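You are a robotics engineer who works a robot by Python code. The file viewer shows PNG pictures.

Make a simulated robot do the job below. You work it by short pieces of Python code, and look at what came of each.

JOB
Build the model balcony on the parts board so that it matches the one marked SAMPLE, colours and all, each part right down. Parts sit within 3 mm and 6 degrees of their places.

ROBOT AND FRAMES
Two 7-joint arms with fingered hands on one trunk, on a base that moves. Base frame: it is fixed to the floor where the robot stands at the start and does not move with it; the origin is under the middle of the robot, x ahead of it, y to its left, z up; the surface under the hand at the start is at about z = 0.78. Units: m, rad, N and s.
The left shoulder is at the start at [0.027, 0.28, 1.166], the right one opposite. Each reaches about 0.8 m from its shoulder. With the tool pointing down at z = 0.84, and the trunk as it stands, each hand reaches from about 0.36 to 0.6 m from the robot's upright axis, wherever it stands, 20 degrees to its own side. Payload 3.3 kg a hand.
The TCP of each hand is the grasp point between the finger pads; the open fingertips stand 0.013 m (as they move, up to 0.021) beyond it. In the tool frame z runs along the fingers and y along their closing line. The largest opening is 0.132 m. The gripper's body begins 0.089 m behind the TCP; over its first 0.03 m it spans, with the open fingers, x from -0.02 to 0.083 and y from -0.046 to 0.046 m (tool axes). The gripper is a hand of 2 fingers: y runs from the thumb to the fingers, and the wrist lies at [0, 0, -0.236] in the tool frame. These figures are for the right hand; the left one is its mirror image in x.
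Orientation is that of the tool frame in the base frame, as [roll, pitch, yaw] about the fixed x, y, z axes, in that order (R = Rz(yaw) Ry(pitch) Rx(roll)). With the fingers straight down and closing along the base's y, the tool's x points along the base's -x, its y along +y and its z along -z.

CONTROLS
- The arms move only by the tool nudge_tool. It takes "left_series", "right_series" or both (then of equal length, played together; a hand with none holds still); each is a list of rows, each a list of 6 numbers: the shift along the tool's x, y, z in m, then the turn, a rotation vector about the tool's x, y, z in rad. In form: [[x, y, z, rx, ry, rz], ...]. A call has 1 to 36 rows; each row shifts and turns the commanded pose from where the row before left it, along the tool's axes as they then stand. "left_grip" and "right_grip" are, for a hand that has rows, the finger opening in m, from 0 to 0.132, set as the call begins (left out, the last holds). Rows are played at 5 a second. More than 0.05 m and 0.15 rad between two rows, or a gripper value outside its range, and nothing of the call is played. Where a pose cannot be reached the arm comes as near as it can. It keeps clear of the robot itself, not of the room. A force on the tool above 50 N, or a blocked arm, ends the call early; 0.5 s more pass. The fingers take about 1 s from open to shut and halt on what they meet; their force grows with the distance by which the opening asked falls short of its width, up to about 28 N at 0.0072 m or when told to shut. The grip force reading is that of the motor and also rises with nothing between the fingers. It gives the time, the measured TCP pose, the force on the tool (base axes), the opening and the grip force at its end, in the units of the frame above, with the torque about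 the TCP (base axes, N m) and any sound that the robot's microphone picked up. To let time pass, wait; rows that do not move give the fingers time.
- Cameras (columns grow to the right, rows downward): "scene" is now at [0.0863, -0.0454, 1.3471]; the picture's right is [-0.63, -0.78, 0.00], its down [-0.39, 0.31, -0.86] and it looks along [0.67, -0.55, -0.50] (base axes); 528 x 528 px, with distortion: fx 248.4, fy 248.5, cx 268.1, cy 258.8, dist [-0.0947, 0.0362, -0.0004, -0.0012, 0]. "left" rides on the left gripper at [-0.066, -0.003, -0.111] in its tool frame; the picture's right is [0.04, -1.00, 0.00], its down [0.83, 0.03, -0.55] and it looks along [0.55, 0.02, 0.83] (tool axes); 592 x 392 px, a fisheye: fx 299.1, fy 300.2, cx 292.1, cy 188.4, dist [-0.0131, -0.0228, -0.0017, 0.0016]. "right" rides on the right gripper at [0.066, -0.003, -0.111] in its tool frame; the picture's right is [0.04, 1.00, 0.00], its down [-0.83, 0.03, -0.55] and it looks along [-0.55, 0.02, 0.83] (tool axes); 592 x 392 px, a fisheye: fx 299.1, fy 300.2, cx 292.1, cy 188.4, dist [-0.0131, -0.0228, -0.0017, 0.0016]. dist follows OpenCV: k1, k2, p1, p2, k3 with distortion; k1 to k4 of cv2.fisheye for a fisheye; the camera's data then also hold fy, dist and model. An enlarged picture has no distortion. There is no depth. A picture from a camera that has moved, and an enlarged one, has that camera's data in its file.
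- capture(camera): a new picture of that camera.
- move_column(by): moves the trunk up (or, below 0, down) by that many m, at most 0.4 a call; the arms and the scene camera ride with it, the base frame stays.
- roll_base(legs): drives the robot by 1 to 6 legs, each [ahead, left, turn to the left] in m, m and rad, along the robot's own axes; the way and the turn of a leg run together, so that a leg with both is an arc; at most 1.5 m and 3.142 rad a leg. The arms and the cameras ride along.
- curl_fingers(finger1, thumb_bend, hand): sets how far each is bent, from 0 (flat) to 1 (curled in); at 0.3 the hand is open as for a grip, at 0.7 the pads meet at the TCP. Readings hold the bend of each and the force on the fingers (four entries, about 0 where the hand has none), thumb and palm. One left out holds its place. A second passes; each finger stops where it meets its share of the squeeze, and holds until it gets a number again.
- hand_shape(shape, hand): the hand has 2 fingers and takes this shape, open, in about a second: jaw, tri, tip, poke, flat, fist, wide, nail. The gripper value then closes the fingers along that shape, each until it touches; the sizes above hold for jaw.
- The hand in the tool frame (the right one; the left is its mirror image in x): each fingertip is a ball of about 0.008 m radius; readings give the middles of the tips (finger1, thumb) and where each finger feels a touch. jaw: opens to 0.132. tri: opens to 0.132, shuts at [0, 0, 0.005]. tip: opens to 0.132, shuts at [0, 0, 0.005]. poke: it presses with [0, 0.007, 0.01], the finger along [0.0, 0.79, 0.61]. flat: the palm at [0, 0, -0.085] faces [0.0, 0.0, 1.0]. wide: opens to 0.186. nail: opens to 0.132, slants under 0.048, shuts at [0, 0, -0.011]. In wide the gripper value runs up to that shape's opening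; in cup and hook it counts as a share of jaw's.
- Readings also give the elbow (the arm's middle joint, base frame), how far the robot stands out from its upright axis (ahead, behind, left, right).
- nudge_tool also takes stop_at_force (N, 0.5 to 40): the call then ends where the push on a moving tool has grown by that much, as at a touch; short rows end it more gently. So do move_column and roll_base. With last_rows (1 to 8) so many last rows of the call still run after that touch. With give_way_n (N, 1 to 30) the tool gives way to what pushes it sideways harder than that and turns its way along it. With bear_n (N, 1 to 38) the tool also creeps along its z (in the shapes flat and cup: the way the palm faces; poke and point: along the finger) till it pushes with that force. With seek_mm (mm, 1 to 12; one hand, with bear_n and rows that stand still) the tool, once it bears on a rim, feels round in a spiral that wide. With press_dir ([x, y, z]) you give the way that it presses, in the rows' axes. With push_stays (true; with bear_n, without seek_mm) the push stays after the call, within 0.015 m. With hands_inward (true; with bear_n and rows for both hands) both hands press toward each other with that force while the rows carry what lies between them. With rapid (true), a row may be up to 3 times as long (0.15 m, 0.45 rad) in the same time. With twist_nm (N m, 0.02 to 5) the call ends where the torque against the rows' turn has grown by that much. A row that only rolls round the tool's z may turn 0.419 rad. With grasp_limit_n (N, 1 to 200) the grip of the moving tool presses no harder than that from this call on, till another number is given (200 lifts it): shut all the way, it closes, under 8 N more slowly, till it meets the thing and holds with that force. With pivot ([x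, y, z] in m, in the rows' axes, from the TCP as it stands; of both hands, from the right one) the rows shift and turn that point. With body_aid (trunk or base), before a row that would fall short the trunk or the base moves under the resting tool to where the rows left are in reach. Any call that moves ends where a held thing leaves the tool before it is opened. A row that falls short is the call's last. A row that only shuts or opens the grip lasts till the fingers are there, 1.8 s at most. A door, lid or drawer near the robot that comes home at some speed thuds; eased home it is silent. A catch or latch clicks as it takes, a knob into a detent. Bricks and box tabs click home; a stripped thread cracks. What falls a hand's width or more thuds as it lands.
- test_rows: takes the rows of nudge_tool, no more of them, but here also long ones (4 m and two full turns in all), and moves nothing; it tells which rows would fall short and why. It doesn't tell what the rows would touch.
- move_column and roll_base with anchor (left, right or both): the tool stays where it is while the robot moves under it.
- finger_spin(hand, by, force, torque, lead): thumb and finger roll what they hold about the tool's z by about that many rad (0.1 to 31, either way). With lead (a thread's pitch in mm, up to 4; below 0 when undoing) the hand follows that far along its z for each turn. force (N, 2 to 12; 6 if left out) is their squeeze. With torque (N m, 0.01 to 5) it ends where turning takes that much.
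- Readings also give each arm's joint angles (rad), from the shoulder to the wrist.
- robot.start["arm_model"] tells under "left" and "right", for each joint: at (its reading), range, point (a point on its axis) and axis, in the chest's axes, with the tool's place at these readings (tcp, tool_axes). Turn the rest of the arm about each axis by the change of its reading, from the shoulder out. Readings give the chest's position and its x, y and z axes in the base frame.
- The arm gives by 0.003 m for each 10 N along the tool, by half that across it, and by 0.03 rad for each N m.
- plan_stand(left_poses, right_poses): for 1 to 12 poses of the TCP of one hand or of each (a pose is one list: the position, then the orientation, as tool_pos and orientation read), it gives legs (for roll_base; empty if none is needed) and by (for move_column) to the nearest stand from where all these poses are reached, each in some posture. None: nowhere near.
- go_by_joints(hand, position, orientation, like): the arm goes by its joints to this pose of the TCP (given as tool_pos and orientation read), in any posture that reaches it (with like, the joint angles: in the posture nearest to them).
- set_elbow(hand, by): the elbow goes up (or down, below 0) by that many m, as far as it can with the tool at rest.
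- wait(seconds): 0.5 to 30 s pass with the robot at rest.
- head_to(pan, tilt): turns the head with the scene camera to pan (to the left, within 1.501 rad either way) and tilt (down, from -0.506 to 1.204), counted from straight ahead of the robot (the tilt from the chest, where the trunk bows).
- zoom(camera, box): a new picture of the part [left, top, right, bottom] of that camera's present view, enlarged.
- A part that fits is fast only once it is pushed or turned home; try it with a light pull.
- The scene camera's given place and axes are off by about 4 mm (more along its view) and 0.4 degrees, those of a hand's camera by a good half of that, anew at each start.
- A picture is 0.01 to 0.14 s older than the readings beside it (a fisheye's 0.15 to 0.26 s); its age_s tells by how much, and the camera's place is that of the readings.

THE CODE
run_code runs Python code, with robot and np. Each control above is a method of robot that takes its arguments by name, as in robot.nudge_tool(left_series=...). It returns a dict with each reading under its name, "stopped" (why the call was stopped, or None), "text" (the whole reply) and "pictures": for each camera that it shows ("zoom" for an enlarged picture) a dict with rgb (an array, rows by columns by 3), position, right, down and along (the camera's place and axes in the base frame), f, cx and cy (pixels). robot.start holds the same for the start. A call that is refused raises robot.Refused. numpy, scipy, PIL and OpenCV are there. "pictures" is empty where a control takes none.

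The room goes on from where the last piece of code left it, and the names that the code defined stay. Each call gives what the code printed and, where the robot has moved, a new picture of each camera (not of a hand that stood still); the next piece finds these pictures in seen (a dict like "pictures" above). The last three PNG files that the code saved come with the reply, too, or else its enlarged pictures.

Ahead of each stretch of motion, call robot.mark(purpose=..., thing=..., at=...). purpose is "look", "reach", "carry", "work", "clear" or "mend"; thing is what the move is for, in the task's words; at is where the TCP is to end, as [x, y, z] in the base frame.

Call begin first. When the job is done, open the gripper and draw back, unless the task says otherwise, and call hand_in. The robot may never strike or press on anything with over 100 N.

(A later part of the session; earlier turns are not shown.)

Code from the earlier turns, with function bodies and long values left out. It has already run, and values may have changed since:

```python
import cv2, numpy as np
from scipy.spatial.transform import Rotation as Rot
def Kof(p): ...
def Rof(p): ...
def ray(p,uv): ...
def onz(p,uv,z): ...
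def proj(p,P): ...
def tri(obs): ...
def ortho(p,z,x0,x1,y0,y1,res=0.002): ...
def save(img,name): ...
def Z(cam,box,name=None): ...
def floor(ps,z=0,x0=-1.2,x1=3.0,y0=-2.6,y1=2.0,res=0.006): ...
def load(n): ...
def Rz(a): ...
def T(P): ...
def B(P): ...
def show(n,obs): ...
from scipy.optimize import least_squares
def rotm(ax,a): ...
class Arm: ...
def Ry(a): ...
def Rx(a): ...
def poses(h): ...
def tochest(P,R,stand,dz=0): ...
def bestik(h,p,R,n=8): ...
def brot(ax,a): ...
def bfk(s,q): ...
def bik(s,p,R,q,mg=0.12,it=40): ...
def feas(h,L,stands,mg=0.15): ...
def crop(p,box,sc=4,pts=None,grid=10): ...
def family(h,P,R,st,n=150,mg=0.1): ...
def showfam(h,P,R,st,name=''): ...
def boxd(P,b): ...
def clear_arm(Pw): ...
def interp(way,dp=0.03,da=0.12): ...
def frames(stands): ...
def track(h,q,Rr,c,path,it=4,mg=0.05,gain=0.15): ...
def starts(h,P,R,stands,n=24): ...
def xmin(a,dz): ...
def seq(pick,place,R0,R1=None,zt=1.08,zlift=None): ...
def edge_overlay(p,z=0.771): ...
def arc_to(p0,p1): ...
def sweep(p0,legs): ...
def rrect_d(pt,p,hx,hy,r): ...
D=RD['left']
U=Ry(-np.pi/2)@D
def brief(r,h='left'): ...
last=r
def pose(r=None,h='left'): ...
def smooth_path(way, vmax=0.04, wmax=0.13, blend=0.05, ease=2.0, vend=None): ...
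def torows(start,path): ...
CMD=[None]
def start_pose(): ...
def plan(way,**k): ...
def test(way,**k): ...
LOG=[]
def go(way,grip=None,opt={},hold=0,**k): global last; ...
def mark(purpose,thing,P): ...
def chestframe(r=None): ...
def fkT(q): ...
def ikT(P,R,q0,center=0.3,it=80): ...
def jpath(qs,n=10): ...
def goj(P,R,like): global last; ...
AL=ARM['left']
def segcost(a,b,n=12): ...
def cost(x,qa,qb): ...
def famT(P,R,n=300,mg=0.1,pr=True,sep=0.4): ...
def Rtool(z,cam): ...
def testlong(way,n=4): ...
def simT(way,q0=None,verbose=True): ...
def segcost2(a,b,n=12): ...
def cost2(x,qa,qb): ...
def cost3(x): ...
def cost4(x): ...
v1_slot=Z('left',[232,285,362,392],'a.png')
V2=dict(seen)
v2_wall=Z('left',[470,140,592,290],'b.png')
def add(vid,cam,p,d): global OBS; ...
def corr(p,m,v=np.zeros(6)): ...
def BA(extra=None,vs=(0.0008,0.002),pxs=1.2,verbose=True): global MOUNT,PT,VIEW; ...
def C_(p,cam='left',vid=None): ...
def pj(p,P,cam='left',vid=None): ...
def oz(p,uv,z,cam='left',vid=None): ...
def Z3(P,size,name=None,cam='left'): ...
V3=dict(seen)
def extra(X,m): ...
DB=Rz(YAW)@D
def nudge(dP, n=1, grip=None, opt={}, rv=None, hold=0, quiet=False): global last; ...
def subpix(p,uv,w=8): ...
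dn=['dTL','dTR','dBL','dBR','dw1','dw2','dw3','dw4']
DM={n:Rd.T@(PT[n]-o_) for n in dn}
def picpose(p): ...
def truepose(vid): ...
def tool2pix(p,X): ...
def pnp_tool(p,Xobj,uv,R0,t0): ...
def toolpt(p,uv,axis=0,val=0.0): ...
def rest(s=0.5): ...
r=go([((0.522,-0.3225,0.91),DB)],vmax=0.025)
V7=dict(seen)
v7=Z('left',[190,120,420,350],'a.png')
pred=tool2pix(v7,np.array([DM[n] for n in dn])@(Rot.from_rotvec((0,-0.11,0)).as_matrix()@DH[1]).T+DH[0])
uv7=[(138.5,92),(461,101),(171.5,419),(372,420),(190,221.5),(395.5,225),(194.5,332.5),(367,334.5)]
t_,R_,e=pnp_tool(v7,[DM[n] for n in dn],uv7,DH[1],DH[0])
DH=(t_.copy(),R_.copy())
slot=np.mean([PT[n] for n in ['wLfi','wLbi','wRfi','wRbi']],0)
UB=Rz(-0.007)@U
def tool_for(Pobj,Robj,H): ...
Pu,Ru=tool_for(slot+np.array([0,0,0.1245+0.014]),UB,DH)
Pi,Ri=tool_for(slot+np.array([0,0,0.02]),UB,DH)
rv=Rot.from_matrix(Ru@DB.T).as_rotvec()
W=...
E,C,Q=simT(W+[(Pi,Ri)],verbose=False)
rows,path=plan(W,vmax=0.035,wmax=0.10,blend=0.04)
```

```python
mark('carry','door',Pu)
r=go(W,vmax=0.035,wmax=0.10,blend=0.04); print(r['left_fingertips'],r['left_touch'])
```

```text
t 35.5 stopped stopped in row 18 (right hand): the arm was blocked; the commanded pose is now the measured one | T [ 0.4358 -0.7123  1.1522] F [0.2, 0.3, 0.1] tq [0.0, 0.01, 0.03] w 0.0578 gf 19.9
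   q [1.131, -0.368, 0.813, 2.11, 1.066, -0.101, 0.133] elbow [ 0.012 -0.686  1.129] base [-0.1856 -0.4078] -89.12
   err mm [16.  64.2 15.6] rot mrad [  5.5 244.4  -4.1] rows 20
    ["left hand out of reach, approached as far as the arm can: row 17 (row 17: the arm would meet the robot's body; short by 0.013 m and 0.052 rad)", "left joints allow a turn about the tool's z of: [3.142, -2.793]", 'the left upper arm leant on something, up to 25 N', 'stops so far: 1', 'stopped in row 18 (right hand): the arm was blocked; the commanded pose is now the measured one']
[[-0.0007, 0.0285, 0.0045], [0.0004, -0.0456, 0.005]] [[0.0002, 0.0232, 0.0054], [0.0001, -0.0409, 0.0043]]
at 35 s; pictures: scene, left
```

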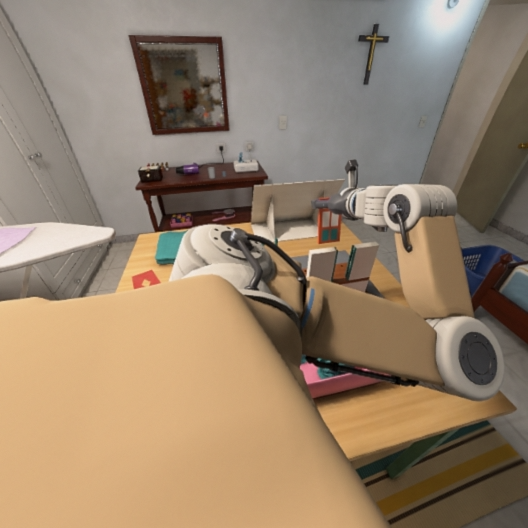

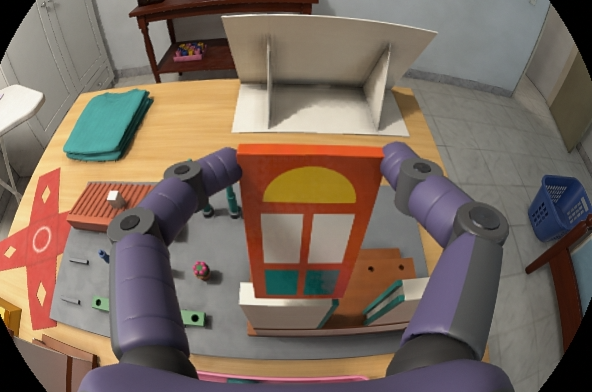

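```python
print(last['text'])
Pn,Rn=pose()
print('now'); famT(Pn,Rn,mg=0.02,sep=0.08)
print('up'); famT(Pu,Ru,mg=0.02,sep=0.08)
print('in'); famT(Pi,Ri,mg=0.02,sep=0.08)
```

```text
clock: 35.5
left_tool_pos: [0.6034, -0.6409, 1.1522]
left_orientation: [-2.952, 1.204, 3.074]
left_ft_force: [0.2, 0.3, 0.1]
left_torque: [0.0, 0.01, 0.03]
left_gripper_width: 0.0578
left_grasp_force: 19.9
left_shape: jaw
left_bend: [0.58, 0.47]
left_finger forces: [19.1, 0.0, 0.1, 0.1, 19.0, 0.0]
left_fingertips: [[-0.0007, 0.0285, 0.0045], [0.0004, -0.0456, 0.005]]
left_touch: [[0.0002, 0.0232, 0.0054], [0.0001, -0.0409, 0.0043]]
left_joint angles: [1.131, -0.368, 0.813, 2.11, 1.066, -0.101, 0.133]
left_elbow: [0.1989, -0.5102, 1.1289]
left hand out of reach, approached as far as the arm can: row 17 (row 17: the arm would meet the robot's body; short by 0.013 m and 0.052 rad)
right_tool_pos: [-0.4528, -0.3764, 1.2061]
right_orientation: [-3.14, 0.002, 1.332]
right_ft_force: [-0.3, 0.3, 0.0]
right_torque: [-0.02, -0.01, 0.06]
right_gripper_width: 0.1317
right_grasp_force: 0.1
right_shape: jaw
right_bend: [0.3, 0.3]
right_finger forces: [0.0, 0.0, 0.0, 0.0, 0.0, 0.0]
right_fingertips: [[0.0001, 0.074, 0.0061], [-0.0001, -0.0739, 0.0045]]
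right_joint angles: [-0.147, 2.574, 0.257, 1.63, -1.454, 0.965, 0.346]
right_elbow: [-0.3681, -0.1776, 1.4766]
left joints allow a turn about the tool's z of: [3.142, -2.793]
the left upper arm leant on something, up to 25 N
trunk travel left (down, up): [-0.516, 0.245]
robot x, y, heading: [0.0764, -0.1923, -1.805]
stands out: [0.389, 0.313, 0.638, 0.554]
chest position: [0.0611, -0.1864, 1.2354]
chest axes: [[-0.2336, -0.9722, -0.0132], [0.9722, -0.2338, 0.0116], [-0.0144, -0.0101, 0.9998]]
head pan, tilt: [1.347, 0.648]
stops so far: 1
stopped in row 18 (right hand): the arm was blocked; the commanded pose is now the measured one
now
     [ 0.97 -0.14  0.49  2.08  1.45 -0.19  0.18] elbow [ 0.05 -0.67  1.09] m 0.02 cl 0.14
     [ 1.   -0.2   0.56  2.09  1.36 -0.17  0.17] elbow [ 0.04 -0.68  1.1 ] m 0.10 cl 0.14
     [ 1.04 -0.25  0.63  2.1   1.27 -0.15  0.16] elbow [ 0.03 -0.68  1.11] m 0.15 cl 0.14
     [ 1.09 -0.32  0.73  2.1   1.16 -0.12  0.14] elbow [ 0.01 -0.68  1.12] m 0.08 cl 0.14
     [ 2.18 -0.38  2.31  2.14 -0.3  -0.01 -0.16] elbow [-0.01 -0.67  1.37] m 0.02 cl 0.15
     [ 2.23 -0.33  2.4   2.14 -0.4  -0.02 -0.19] elbow [ 0.   -0.66  1.39] m 0.08 cl 0.15
     [ 2.29 -0.26  2.49  2.14 -0.5  -0.03 -0.21] elbow [ 0.02 -0.66  1.4 ] m 0.07 cl 0.15
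up
     [ 0.73 -0.05  0.21  1.75  1.45 -0.09  0.75] elbow [ 0.07 -0.63  1.03] m 0.02 cl 0.11
     [ 0.75 -0.13  0.31  1.78  1.33 -0.04  0.72] elbow [ 0.05 -0.64  1.04] m 0.13 cl 0.11
     [ 0.77 -0.2   0.4   1.79  1.24  0.01  0.69] elbow [ 0.04 -0.64  1.04] m 0.20 cl 0.12
     [ 0.8  -0.26  0.48  1.81  1.14  0.04  0.66] elbow [ 0.02 -0.64  1.05] m 0.14 cl 0.12
     [ 0.83 -0.31  0.56  1.82  1.06  0.07  0.63] elbow [ 0.01 -0.64  1.06] m 0.09 cl 0.12
     [ 0.86 -0.36  0.65  1.83  0.97  0.11  0.6 ] elbow [-0.   -0.65  1.07] m 0.04 cl 0.13
     [ 1.94 -0.37  2.49  1.86 -0.71  0.17 -0.02] elbow [-0.01 -0.69  1.31] m 0.03 cl 0.15
in
     [ 0.51 -0.02  0.15  1.49  1.45 -0.11  1.23] elbow [ 0.08 -0.58  0.99] m 0.02 cl 0.08
     [ 0.53 -0.1   0.28  1.53  1.33 -0.02  1.18] elbow [ 0.06 -0.59  1.  ] m 0.14 cl 0.08
     [ 0.54 -0.15  0.36  1.55  1.25  0.03  1.15] elbow [ 0.05 -0.59  1.  ] m 0.22 cl 0.09
     [ 0.56 -0.21  0.45  1.57  1.17  0.08  1.11] elbow [ 0.04 -0.59  1.  ] m 0.20 cl 0.09
     [ 0.59 -0.26  0.53  1.58  1.08  0.12  1.07] elbow [ 0.02 -0.6   1.01] m 0.14 cl 0.10
     [ 0.62 -0.31  0.63  1.6   0.99  0.16  1.03] elbow [ 0.01 -0.6   1.02] m 0.09 cl 0.10
     [ 0.66 -0.36  0.73  1.62  0.89  0.2   0.98] elbow [-0.   -0.61  1.02] m 0.04 cl 0.11
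     [ 1.56 -0.35  2.44  1.65 -0.71  0.26  0.2 ] elbow [-0.   -0.7   1.21] m 0.05 cl 0.12
     [ 1.59 -0.31  2.52  1.63 -0.79  0.24  0.16] elbow [ 0.01 -0.71  1.21] m 0.05 cl 0.12
at 35 s; pictures: none, as the robot has not moved
```

```python
mark('mend','door',Pu)
r=robot.set_elbow(hand='left',by=-0.03); last=r; CMD[0]=None; brief(r); print([l for l in r['text'].split('\n') if not l.startswith(('left_','right_'))])
if r['left_joint angles'][1]>-0.27:
    mark('carry','door',Pu)
    Wc=[(Pu+np.array([0,0.015,0.012]),Rot.from_rotvec(Rot.from_matrix(Ru@pose()[1].T).as_rotvec()*0.8).as_matrix()@pose()[1]),(Pu,Ru)]
    test(Wc,vmax=0.015,wmax=0.05,blend=0.01)
    r=go(Wc,vmax=0.015,wmax=0.05,blend=0.01)
```

```text
t 36.5 stopped None | T [ 0.4354 -0.7126  1.1526] F [-0.4, 1.1, -0.7] tq [-0.03, -0.01, -0.01] w 0.0575 gf 19.4
   q [1.028, -0.251, 0.62, 2.094, 1.279, -0.143, 0.162] elbow [ 0.041 -0.683  1.102] base [-0.1856 -0.4078] -89.12
['clock: 36.5', 'the left upper arm leant on something, up to 25 N', 'trunk travel left (down, up): [-0.516, 0.245]', 'robot x, y, heading: [0.0764, -0.1923, -1.805]', 'stands out: [0.389, 0.313, 0.638, 0.554]', 'chest position: [0.0614, -0.1876, 1.2344]', 'chest axes: [[-0.2336, -0.9722, -0.0134], [0.9722, -0.2338, 0.0114], [-0.0143, -0.0103, 0.9998]]', 'head pan, tilt: [1.347, 0.648]', 'stops so far: 1']
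8 rows: every row is in reach
left fingertips at the last pose, as now bent (base frame): [[0.585, -0.676, 1.133], [0.566, -0.748, 1.138]]
t 38.4 stopped None | T [ 0.4212 -0.7783  1.1353] F [-0.2, -0.5, -0.5] tq [-0.04, 0.03, 0.0] w 0.0575 gf 20.5
   q [0.789, -0.255, 0.471, 1.801, 1.147, 0.052, 0.665] elbow [ 0.037 -0.645  1.045] base [-0.1855 -0.4078] -89.12
   err mm [ 1.3 -1.8 -1.3] rot mrad [ 2.2 -2.   0.1] rows 8
    ["left joints allow a turn about the tool's z of: [3.665, -1.047]", 'stops so far: 1']
at 38 s; pictures: scene, left
```

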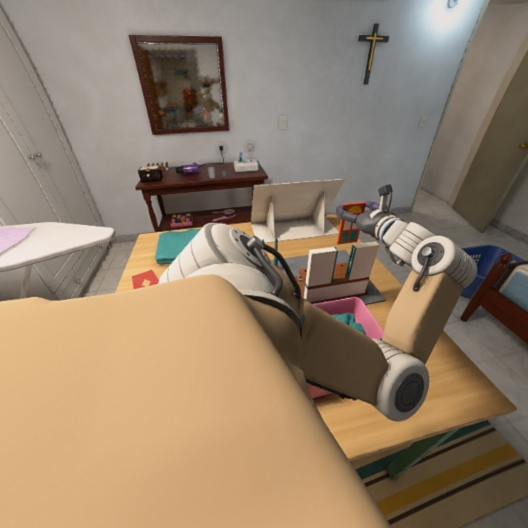

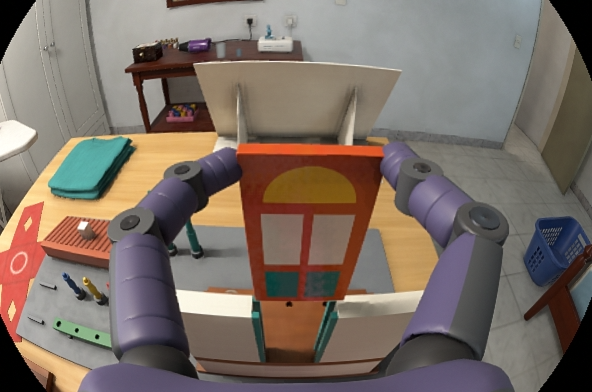

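```python
v8=Z('left',[235,255,360,380],'a.png')
v8d=Z('left',[190,120,420,350],'b.png')
h8=Z('scene',[305,195,393,283],'c.png')
```

```text
at 38 s; pictures: a.png, b.png, c.png
```

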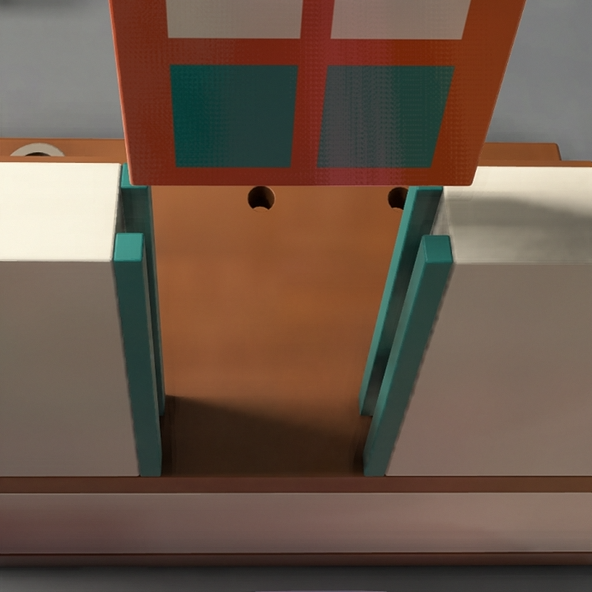

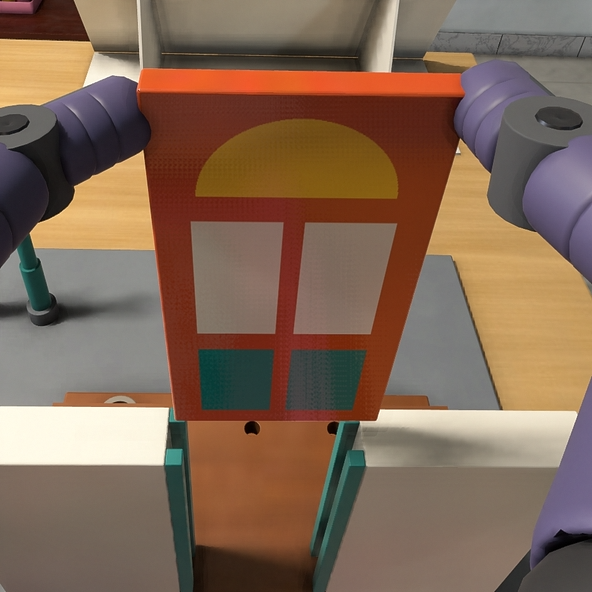

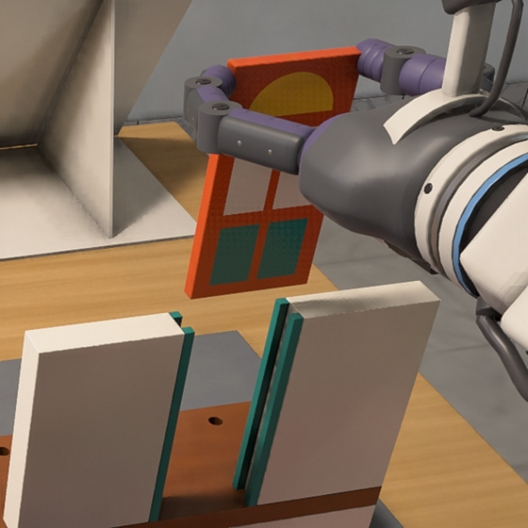

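```python
add('L8','left',v8,{'wLfi':(121,163),'wLbi':(112,261),'wRbi':(454,264),'gLb':(143,261),'gRb':(426,263),'h3':(261,197)})
add('H8','scene',h8,{'wLbo':(39,352),'wLfo':(24,331),'wLbi':(183,335),'wRbi':(303,317),'wRfi':(286,298),'wRbo':(440,300),'wRfo':(421,280),'h4':(215,421)})
BA(extra)
def fit_obj(obs,model,P0,R0,prior=None):
    # obs: list of (pic,cam,vid,name,uv)
    cams=[C_(p,cam,vid) for p,cam,vid,n,uv in obs]
    def f(x):
        R=Rot.from_rotvec(x[3:]).as_matrix()@R0
        e=np.concatenate([proj(c,B(P0+x[:3]+R@model[o[3]]))-np.array(o[4]) for c,o in zip(cams,obs)])
        return e if prior is None else np.r_[e,x/np.array(prior)]
    s=least_squares(f,np.zeros(6),x_scale=0.001); return P0+s.x[:3],Rot.from_rotvec(s.x[3:]).as_matrix()@R0,s.fun.round(1)
ob=[(v8,'left','L8','dBL',(131,185)),(v8,'left','L8','dBR',(472,185.5)),(v8,'left','L8','dw3',(167,38)),(v8,'left','L8','dw4',(463,39.5)),
    (v8d,'left','L8','dw1',(191,222)),(v8d,'left','L8','dw2',(396,223.5)),(v8d,'left','L8','dw3',(197,333)),(v8d,'left','L8','dw4',(371.5,334)),(v8d,'left','L8','dTL',(137.5,93)),(v8d,'left','L8','dTR',(464,96)),
    (h8,'scene','H8','dBL',(192,298)),(h8,'scene','H8','dBR',(307,286)),(h8,'scene','H8','dw3',(224,215)),(h8,'scene','H8','dTL',(235,66))]
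slot=np.mean([PT[n] for n in ['wLfi','wLbi','wRfi','wRbi']],0); print('slot',slot,[PT[n].round(4) for n in ['wLfi','wLbi','wRfi','wRbi','wLbo','wRbo','wLfo','wRfo']])
Pd,Rdd,e=fit_obj(ob,DM,slot+np.array([0,0,0.138]),UB); print(Pd,Rot.from_matrix(Rdd@UB.T).as_rotvec(),e)
print('bottom centre - slot',(Pd+Rdd@np.array([0.1243,0,0])-slot)*1000,'top',(Pd-slot)*1000)
for vid,p,uv in [('L8',v8,[(116,234),(144,234),(425,236),(449,236)]),('L1',v1_slot,[(94,239),(124,239),(437,235),(467,235),(102,188),(131,188),(430,183),(460,183)])]:
    print([oz(p,u,slot[2],vid=vid).round(4).tolist() for u in uv])
```

```text
rms px 0.7468712006959396 extra rms 0.337584286514235
left [ 0.7  0.7  2.6 -2.7  1.1  1.3]
right [ 0.3 -0.9  0.8 -3.5  2.4  2. ]
scene [-4.   0.3 -5.1  7.4  3.4 11.1]
   H0 [-0.3  0.   0.1 -0.3 -0.6  0.5]
   H1 [-0.  -0.1 -0.2  0.5  0.7 -0.9]
   H2 [ 0.   0.1 -0.   0.3 -0.2  1.2]
   H8 [ 0.1  0.1 -0.  -0.   0.3 -0. ]
   L0 [-0.1 -0.2  0.3  0.2 -2.1 -0.4]
   L1 [ 0.6  0.6 -0.1  0.2 -0.7 -0.3]
   L2 [-0.6 -0.6  0.7  1.2  0.8  1.3]
   L3 [-0.4  0.6 -1.9 -1.   0.4  0.8]
   L5 [0.4 0.4 0.3 0.3 0.7 0.4]
   L8 [ 0.2 -0.9  0.3 -1.5  0.9 -1.7]
   R0 [ 0.  -0.1  0.1 -0.7  0.5  0.4]
bad [('L2', 'flFL', [2.1, 3.2])]
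slot [ 0.4262 -0.7855  1.004 ] [array([ 0.4364, -0.7525,  1.0039]), array([ 0.4165, -0.7528,  1.004 ]), array([ 0.4356, -0.8186,  1.0039]), array([ 0.4161, -0.8182,  1.004 ]), array([ 0.4174, -0.6758,  1.004 ]), array([ 0.4155, -0.8952,  1.004 ]), array([ 0.4368, -0.6759,  1.004 ]), array([ 0.4351, -0.8969,  1.004 ])]
[ 0.427  -0.7876  1.1438] [-0.0084 -0.0049  0.0089] [ 1.   0.3  1.2  0.2  0.8  0.3 -2.2  0.1 -0.8 -0.4 -0.5 -0.6 -0.   0.6 -1.4  0.4 -0.2 -0.1  4.4 -1.  -2.   1.5 -0.  -2.2 -2.6  1.1 -2.   1.4]
bottom centre - slot [ 1.453  -3.1461 15.5455] top [  0.8366  -2.1012 139.8396]
[[0.4217, -0.7529, 1.004], [0.4217, -0.7584, 1.004], [0.4214, -0.8132, 1.004], [0.4214, -0.818, 1.004]]
[[0.422, -0.7527, 1.004], [0.4219, -0.758, 1.004], [0.4214, -0.8129, 1.004], [0.4212, -0.8181, 1.004], [0.4313, -0.7529, 1.004], [0.4312, -0.7582, 1.004], [0.4308, -0.8128, 1.004], [0.4307, -0.8182, 1.004]]
at 38 s; pictures: none, as the robot has not moved
```

```python
mark('carry','door',Pi)
keep=CMD[0]
r=robot.set_elbow(hand='left',by=-0.011); last=r; brief(r); print([l for l in r['text'].split('\n') if 'lean' in l or 'elbow' in l])
CMD[0]=None
UB=Rz(-0.008)@U
Pt,Rt=truepose('L8')
DH=(Rt.T@(Pd-Pt),Rt.T@Rdd); print(DH[0],Rot.from_matrix(DH[1]).as_rotvec(),'true tool',Pt,'cmd',keep[0],'read',pose()[0],Rot.from_matrix(Rt@keep[1].T).as_rotvec())
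# move the commanded pose by the rigid motion that takes the door to its goal
goalP=np.array([slot[0],slot[1],slot[2]+0.1243+0.003]); dR=UB@Rdd.T
Pn=goalP+dR@(keep[0]-Pd); Rn=dR@keep[1]; CMD[0]=keep
r=go([(Pn,Rn)],vmax=0.006,hold=1)
```

```text
t 39.0 stopped None | T [ 0.4212 -0.7786  1.1352] F [0.7, 0.4, -0.3] tq [-0.01, 0.01, 0.02] w 0.0575 gf 20.5
   q [0.757, -0.183, 0.372, 1.784, 1.255, 0.005, 0.7] elbow [ 0.052 -0.645  1.04 ] base [-0.1855 -0.4078] -89.12
['left_elbow: [0.2485, -0.4808, 1.0397]', 'right_elbow: [-0.3621, -0.1798, 1.4779]']
[-0.0075 -0.0099  0.0045] [-0.0125 -0.1196  0.0627] true tool [ 0.4218 -0.7783  1.1361] cmd [ 0.4199 -0.7765  1.1366] read [ 0.4212 -0.7786  1.1352] [ 0.001  -0.0014  0.0013]
t 40.3 stopped None | T [ 0.4216 -0.7749  1.1236] F [1.0, 0.4, -1.3] tq [-0.02, -0.02, 0.03] w 0.0575 gf 20.4
   q [0.724, -0.188, 0.379, 1.798, 1.244, -0.009, 0.714] elbow [ 0.054 -0.635  1.032] base [-0.1855 -0.4078] -89.12
   err mm [ 2.4 -0.6 -0.6] rot mrad [2.1 1.1 0.2] rows 6
    ["left joints allow a turn about the tool's z of: [3.665, -1.92]", 'stops so far: 1']
at 40 s; pictures: scene, left
```

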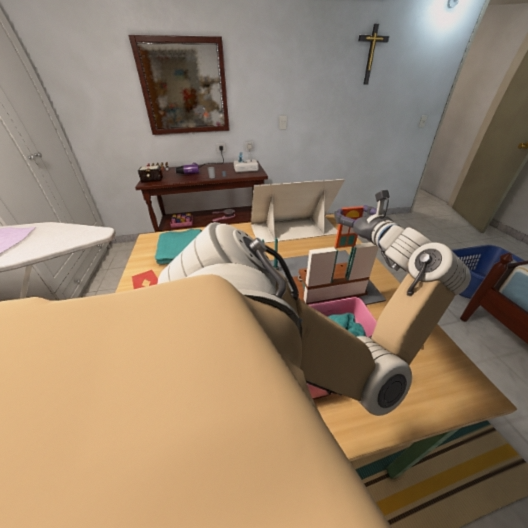

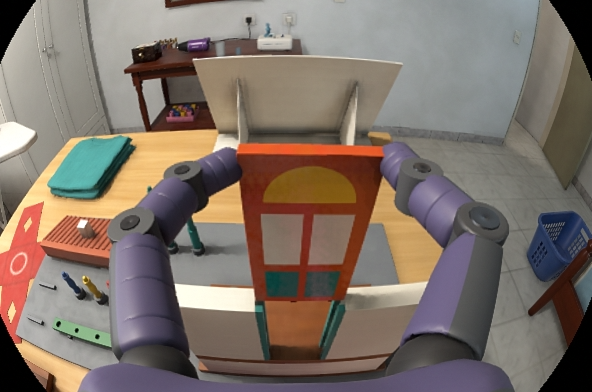

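```python
v9=Z('left',[240,255,355,370],'a.png')
v9d=Z('left',[190,120,420,350])
h9=Z('scene',[305,195,393,283],'c.png')
save(np.vstack([crop(v9,(60,130,180,250),5),])  ,'b1.png')
save(np.hstack([crop(v9,(70,140,190,260),4),crop(v9,(400,140,520,260),4),crop(h9,(160,265,330,385),4)]),'b.png')
```

```text
at 40 s; pictures: c.png, b1.png, b.png
```

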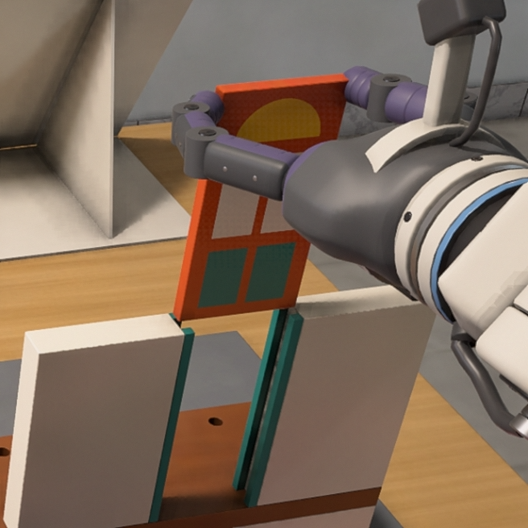

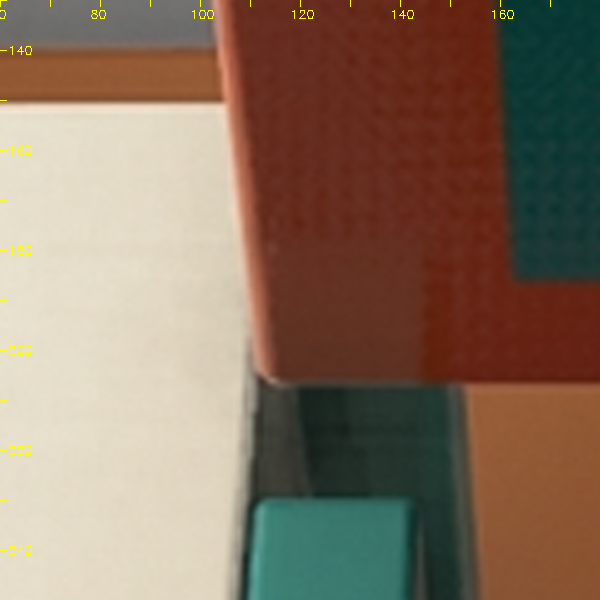

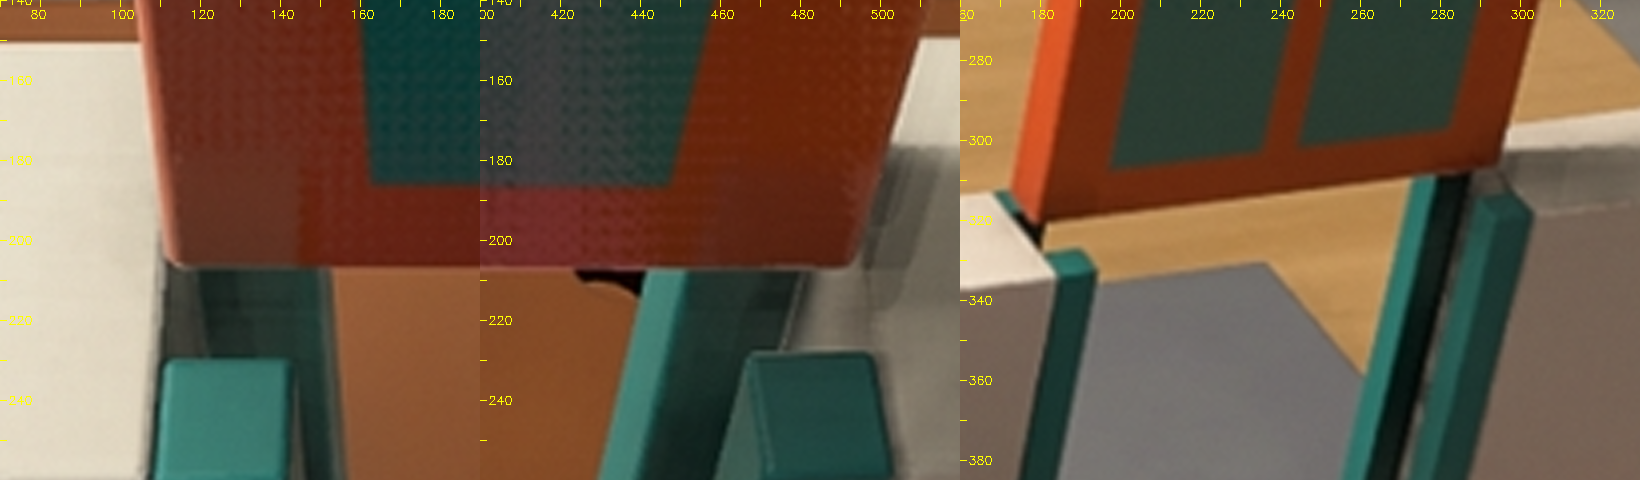

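```python
def tri2(obs):
    X,res=tri([(C_(p,cam),uv) for p,cam,uv in obs]); return T(X),res
a1=tri2([(v9,'left',(112.5,206.5)),(h9,'scene',(180.5,320.5))]); a2=tri2([(v9,'left',(492.5,207)),(h9,'scene',(294.5,306))])
g1=tri2([(v9,'left',(143,229.5)),(h9,'scene',(190,327.5))]); g2=tri2([(v9,'left',(466,228)),(h9,'scene',(289,314))])
g1o=oz(v9,(110,229.5),g1[0][2]); g2o=oz(v9,(498,228),g2[0][2])
print(a1,a2,g1,g2,g1o,g2o,sep='\n')
print('door back-bottom minus guide front-top (want +0.7,0):',((a1[0]+a2[0])/2-(g1[0]+g2[0])/2)*1000)
print('yaw door',(a1[0]-a2[0])[0]/0.064,'guide',(g1[0]-g2[0])[0]/0.055,'roll door',(a1[0]-a2[0])[2]/0.064,'guide',(g1[0]-g2[0])[2]/0.055)
for dzz in (0.002,0.003,0.004): print(dzz,((oz(v9,(112.5,206.5),slot[2]+dzz)+oz(v9,(492.5,207),slot[2]+dzz))/2-(oz(v9,(143,229.5),slot[2])+oz(v9,(466,228),slot[2]))/2)*1000, np.linalg.norm(oz(v9,(112.5,206.5),slot[2]+dzz)-oz(v9,(492.5,207),slot[2]+dzz)))
```

```text
(array([ 0.4227, -0.7522,  1.0091]), array([0.0006, 0.0006]))
(array([ 0.4229, -0.8155,  1.0079]), array([0.0002, 0.0002]))
(array([ 0.4207, -0.7571,  1.0053]), array([0.0005, 0.0005]))
(array([ 0.4203, -0.8112,  1.0055]), array([0.0005, 0.0005]))
[ 0.4212 -0.7513  1.0053]
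[ 0.4206 -0.8163  1.0055]
door back-bottom minus guide front-top (want +0.7,0): [2.3124 0.3134 3.088 ]
yaw door -0.002526421800011676 guide 0.008407318211904475 roll door 0.017778651405970375 guide -0.0042215586566999004
0.002 [2.8468 0.277  2.    ] 0.06438669395664443
0.003 [2.3199 0.3391 3.    ] 0.06405750986164632
0.004 [1.7931 0.4011 4.    ] 0.06372832576664822
at 40 s; pictures: none, as the robot has not moved
```

```python
mark('work','door',Pi)
P,R=start_pose(); R2_=Rz(-0.005)@R
path=[(P+np.array([-0.0016,0,0]),R2_),(P+np.array([-0.0016,0,-0.001]),R2_)]+[(P+np.array([-0.0016,0,-0.001-0.003*k]),R2_) for k in range(1,5)]
def play(path,grip=None,opt={},hold=0):
    global last
    rows=torows(start_pose(),path)+[[0.0]*6]*hold; kw=dict(opt)
    if grip is not None: kw['left_grip']=float(grip)
    r=robot.nudge_tool(left_series=rows,**kw); last=r
    CMD[0]=path[-1] if r['stopped'] is None and not any(x in opt for x in('bear_n','give_way_n','seek_mm')) else None
    brief(r); print('   err mm',((pose()[0]-path[-1][0])*1000).round(1),'meanF',r.get('left_mean force'))
    ex=[l for l in r['text'].split('\n') if not l.startswith(('left_','right_','clock','trunk','robot x','stands','chest','head','left joints','stops so'))]
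    if ex: print('   ',ex)
    LOG.append(r); return r
r=play(path,opt=dict(stop_at_force=2.5),hold=2)
```

```text
t 42.1 stopped None | T [ 0.4186 -0.7761  1.1105] F [-0.5, -0.3, -0.3] tq [0.0, 0.01, -0.03] w 0.0575 gf 19.5
   q [0.695, -0.197, 0.384, 1.78, 1.234, 0.003, 0.759] elbow [ 0.05  -0.63   1.027] base [-0.1855 -0.4078] -89.12
   err mm [ 1.  -1.8 -0.7] meanF [-0.13, -0.07, -0.9]
at 42 s; pictures: scene, left
```

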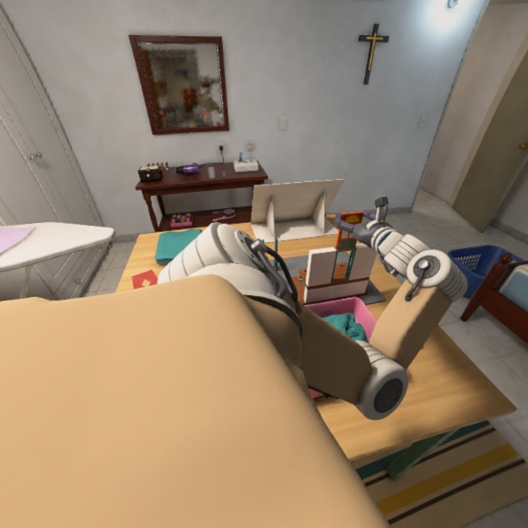

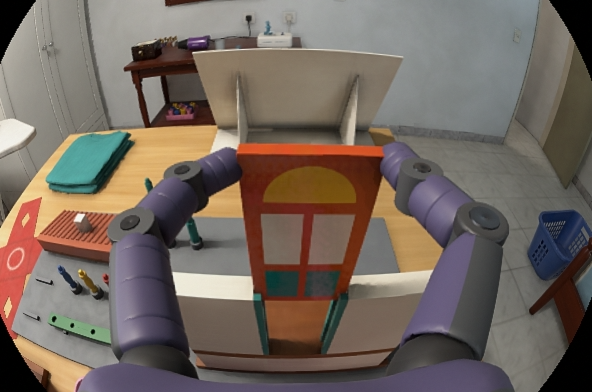

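```python
P,R=start_pose(); zt=1.0185; n=19
path=[(np.r_[P[:2],P[2]+(zt-P[2])*k/n],R) for k in range(1,n+1)]
print(robot.test_rows(left_series=torows((P,R),path))['text'])
r=play(path,opt=dict(stop_at_force=4),hold=2)
```

```text
every row is in reach
left fingertips at the last pose, as now bent (base frame): [[0.584, -0.673, 1.016], [0.564, -0.745, 1.02]]
t 46.7 stopped None | T [ 0.4201 -0.7761  1.0184] F [1.4, -0.2, -0.2] tq [0.01, 0.04, 0.07] w 0.0568 gf 19.9
   q [0.543, -0.206, 0.436, 1.599, 1.164, 0.059, 1.082] elbow [ 0.048 -0.593  0.996] base [-0.1855 -0.4078] -89.12
   err mm [ 2.6 -1.8 -0.1] meanF [1.01, -0.58, -0.41]
at 47 s; pictures: scene, left
```

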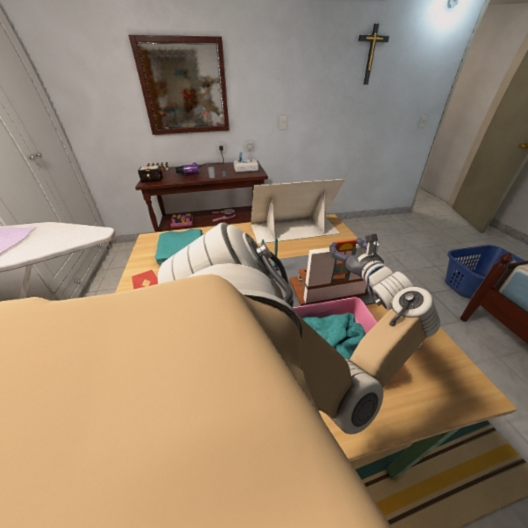

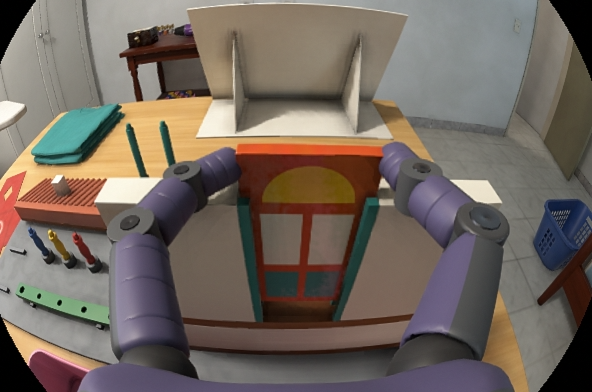

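```python
mark('clear','door',pose()[0])
r=nudge((0,0,0),grip=0.088,hold=1); print(r['left_fingertips'],[l for l in r['text'].split('\n') if 'sound' in l or 'heard' in l])
```

```text
t 48.0 stopped None | T [ 0.4193 -0.7761  1.0192] F [-0.1, 0.2, -0.8] tq [0.01, -0.01, -0.01] w 0.0908 gf 0.0
   q [0.541, -0.206, 0.435, 1.6, 1.162, 0.059, 1.08] elbow [ 0.047 -0.594  0.998] base [-0.1856 -0.4078] -89.12
   moved mm [-0.8 -0.   0.8]
    ['stops so far: 1']
[[0.0, 0.0539, 0.0045], [0.0002, -0.0527, 0.005]] []
at 48 s; pictures: scene, left
```

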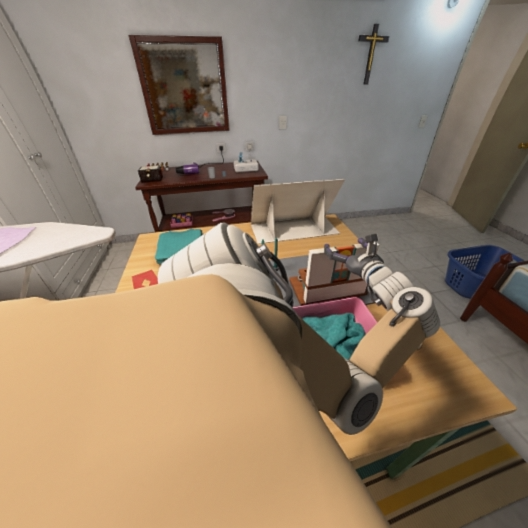

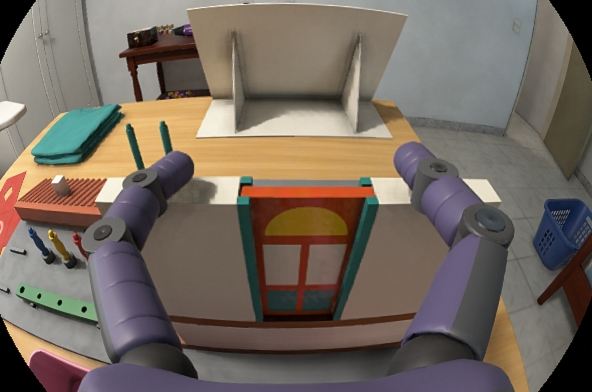

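```python
V10=dict(seen)
v10=Z('left',[220,160,400,340],'a.png')
v10L=Z('left',[85,160,175,230],'b.png')
v10R=Z('left',[440,160,520,230],'c.png')
```

```text
at 48 s; pictures: a.png, b.png, c.png
```

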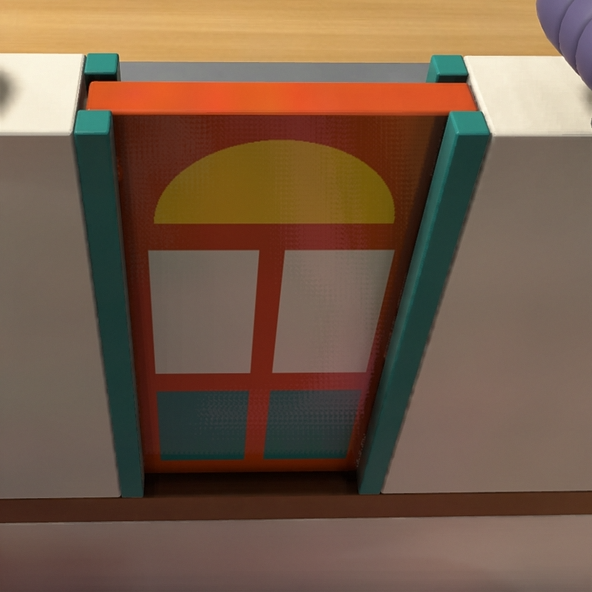

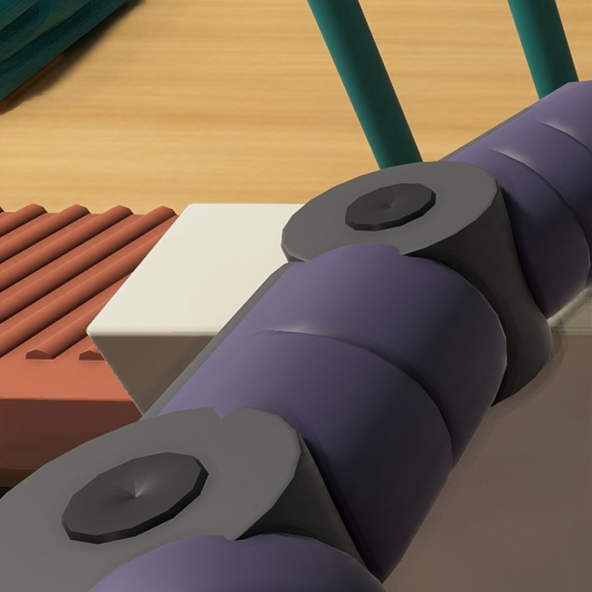

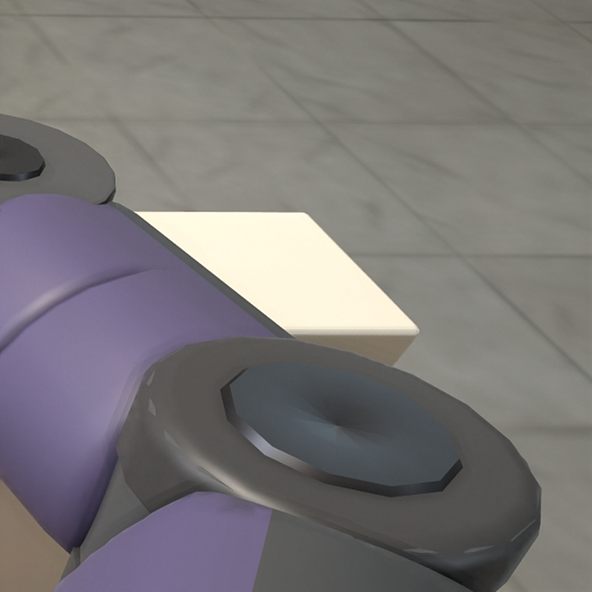

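```python
add('L10','left',v10,{'wLfi':(85,53.5),'wLbi':(73,135),'wRfi':(461,56),'wRbi':(491,136),'gLf':(118,54),'gRf':(432,56),'gLb':(109,135),'gRb':(455,135.5)})
add('L10','left',v10L,{'wLfo':(190,203),'wLbo':(85,334)})
add('L10','left',v10R,{'wRfo':(305,212),'wRbo':(421,333)})
BA(extra,verbose=False)
for n in ['wLfo','wLbo','wLfi','wLbi','wRfi','wRbi','wRfo','wRbo','h1','h3','h4']: print(n,PT[n].round(4))
print('door top',oz(v10,(87,112),1.003,vid='L10'),oz(v10,(91,82),1.003,vid='L10'),'foot',[toolpt(v10,(250,471))], T(onz(C_(v10,vid='L10'),(250,471),0.878)))
print('holes',[oz(v2_wall,uv,PT['h3'][2],vid='L2').round(4) for uv in [(56,75.5),(145,72),(234,69),(324,66),(414,62.5)]])
print('hole dia',np.linalg.norm(oz(v1_slot,(280,220.5),0.878)-oz(v1_slot,(309.5,220.5),0.878)))
print('finger joints')
for p,l in [(V2['left'],[(121,181),(107,231),(467,167),(480,216)]),(V3['left'],[(139,178),(103,231),(431,167),(487,221)]),(V7['left'],[(186,171),(130,221),(424,169),(484,222)])]:
    print([toolpt(p,uv,0,x)[1:].round(4).tolist() for uv,x in zip(l,(-0.0095,-0.011,-0.0095,-0.011))])
Rc0,c0=chestframe(); b0=T(list(last['robot x, y, heading'][:2])+[0])
Yw=Rz(0.7)@D
seqs={'bal':seq((0.513,-0.416,0.845),(0.4934,-0.8306,0.925),Yw,zt=1.0),'pot':seq((0.51,-0.57,0.81),(0.537,-0.69,0.83),D,zt=0.88),'post':seq((0.6325,-0.626,0.89),(0.493,-0.876,0.97),Yw,zt=1.05),
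 'rail':seq((0.437,-0.49,0.808),(0.4935,-0.7856,0.938),Rz(np.pi/2)@D,zt=1.04),'roof':seq((0.621,-0.406,0.85),(0.466,-0.7856,1.065),D,zt=1.10)}
for y in (-0.47,-0.50,-0.53,-0.56):
  for dz in (0,0.05):
    c=c0+np.array([-0.145-b0[0],y-b0[1],dz]); out=[]
    for n,w in seqs.items():
        q,e=AL.ik(Rc0.T@(w[0][0]-c),Rc0.T@w[0][1],[2.3,1.2,1.7,1.3,0.9,0.4,-1.0 if n!='rail' else 0.3],it=80,center=0.3)
        E,C,Q=track('left',q[None],Rc0[None],c[None],interp(w)); M=AL.margin(Q[:,0]).min()
        out.append('%s e%d m%.2f q4 %.2f/%.2f'%(n,max(e,E.max())*1000,M,q[3],Q[-1,0,3]))
    print(y,dz,' | '.join(out))
```

```text
wLfo [ 0.4365 -0.6755  1.0039]
wLbo [ 0.4166 -0.6755  1.0037]
wLfi [ 0.4361 -0.7525  1.0037]
wLbi [ 0.4162 -0.7528  1.0037]
wRfi [ 0.4354 -0.8182  1.0037]
wRbi [ 0.4158 -0.8181  1.0037]
wRfo [ 0.4355 -0.8961  1.0036]
wRbo [ 0.4152 -0.8953  1.0038]
h1 [ 0.4939 -0.6951  0.8775]
h3 [ 0.4938 -0.785   0.8775]
h4 [ 0.4932 -0.8303  0.8775]
door top [ 0.4222 -0.7543  1.003 ] [ 0.4296 -0.7543  1.003 ] foot [array([ 0.    , -0.0019, -0.069 ])] [ 0.4222 -0.7854  0.878 ]
holes [array([ 0.4935, -0.6955,  0.8775]), array([ 0.4935, -0.7406,  0.8775]), array([ 0.4932, -0.7855,  0.8775]), array([ 0.4929, -0.8306,  0.8775]), array([ 0.4929, -0.8752,  0.8775])]
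hole dia 0.008651224518647398
finger joints
[[0.069, -0.0177], [0.0569, -0.05], [-0.0718, -0.0165], [-0.0589, -0.0487]]
[[0.0605, -0.0162], [0.0586, -0.0501], [-0.0547, -0.0161], [-0.0602, -0.0513]]
[[0.0403, -0.0128], [0.0501, -0.045], [-0.051, -0.0176], [-0.0588, -0.0516]]
-0.47 0 bal e0 m0.13 q4 1.53/0.87 | pot e0 m0.24 q4 1.41/1.03 | post e13 m0.05 q4 0.73/0.53 | rail e0 m0.27 q4 1.89/1.18 | roof e51 m0.05 q4 0.47/1.24
-0.47 0.05 bal e0 m0.05 q4 1.45/0.72 | pot e0 m0.05 q4 1.36/0.83 | post e48 m0.05 q4 0.34/0.45 | rail e0 m0.11 q4 1.76/1.14 | roof e0 m0.05 q4 0.49/1.30
-0.5 0 bal e0 m0.25 q4 1.48/1.06 | pot e0 m0.20 q4 1.50/1.19 | post e0 m0.07 q4 0.72/0.86 | rail e0 m0.37 q4 1.88/1.31 | roof e68 m0.05 q4 0.37/1.38
-0.5 0.05 bal e0 m0.13 q4 1.40/0.99 | pot e0 m0.05 q4 1.41/0.98 | post e17 m0.05 q4 0.77/0.72 | rail e0 m0.20 q4 1.75/1.27 | roof e114 m0.05 q4 0.38/1.39
-0.53 0 bal e0 m0.18 q4 1.42/1.21 | pot e0 m0.17 q4 1.55/1.30 | post e0 m0.21 q4 0.77/1.05 | rail e0 m0.45 q4 1.86/1.41 | roof e82 m0.05 q4 0.31/1.49
-0.53 0.05 bal e0 m0.22 q4 1.33/1.15 | pot e0 m0.05 q4 1.43/1.10 | post e13 m0.06 q4 0.86/1.03 | rail e0 m0.29 q4 1.73/1.38 | roof e239 m0.05 q4 0.28/1.50
-0.56 0 bal e0 m0.07 q4 1.32/1.34 | pot e0 m0.25 q4 1.55/1.36 | post e0 m0.35 q4 0.78/1.19 | rail e0 m0.43 q4 1.82/1.51 | roof e143 m0.05 q4 0.25/1.59
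-0.56 0.05 bal e0 m0.27 q4 1.24/1.27 | pot e0 m0.05 q4 1.43/1.18 | post e6 m0.08 q4 0.84/1.23 | rail e0 m0.37 q4 1.70/1.46 | roof e137 m0.05 q4 0.20/1.60
at 48 s; pictures: none, as the robot has not moved
```

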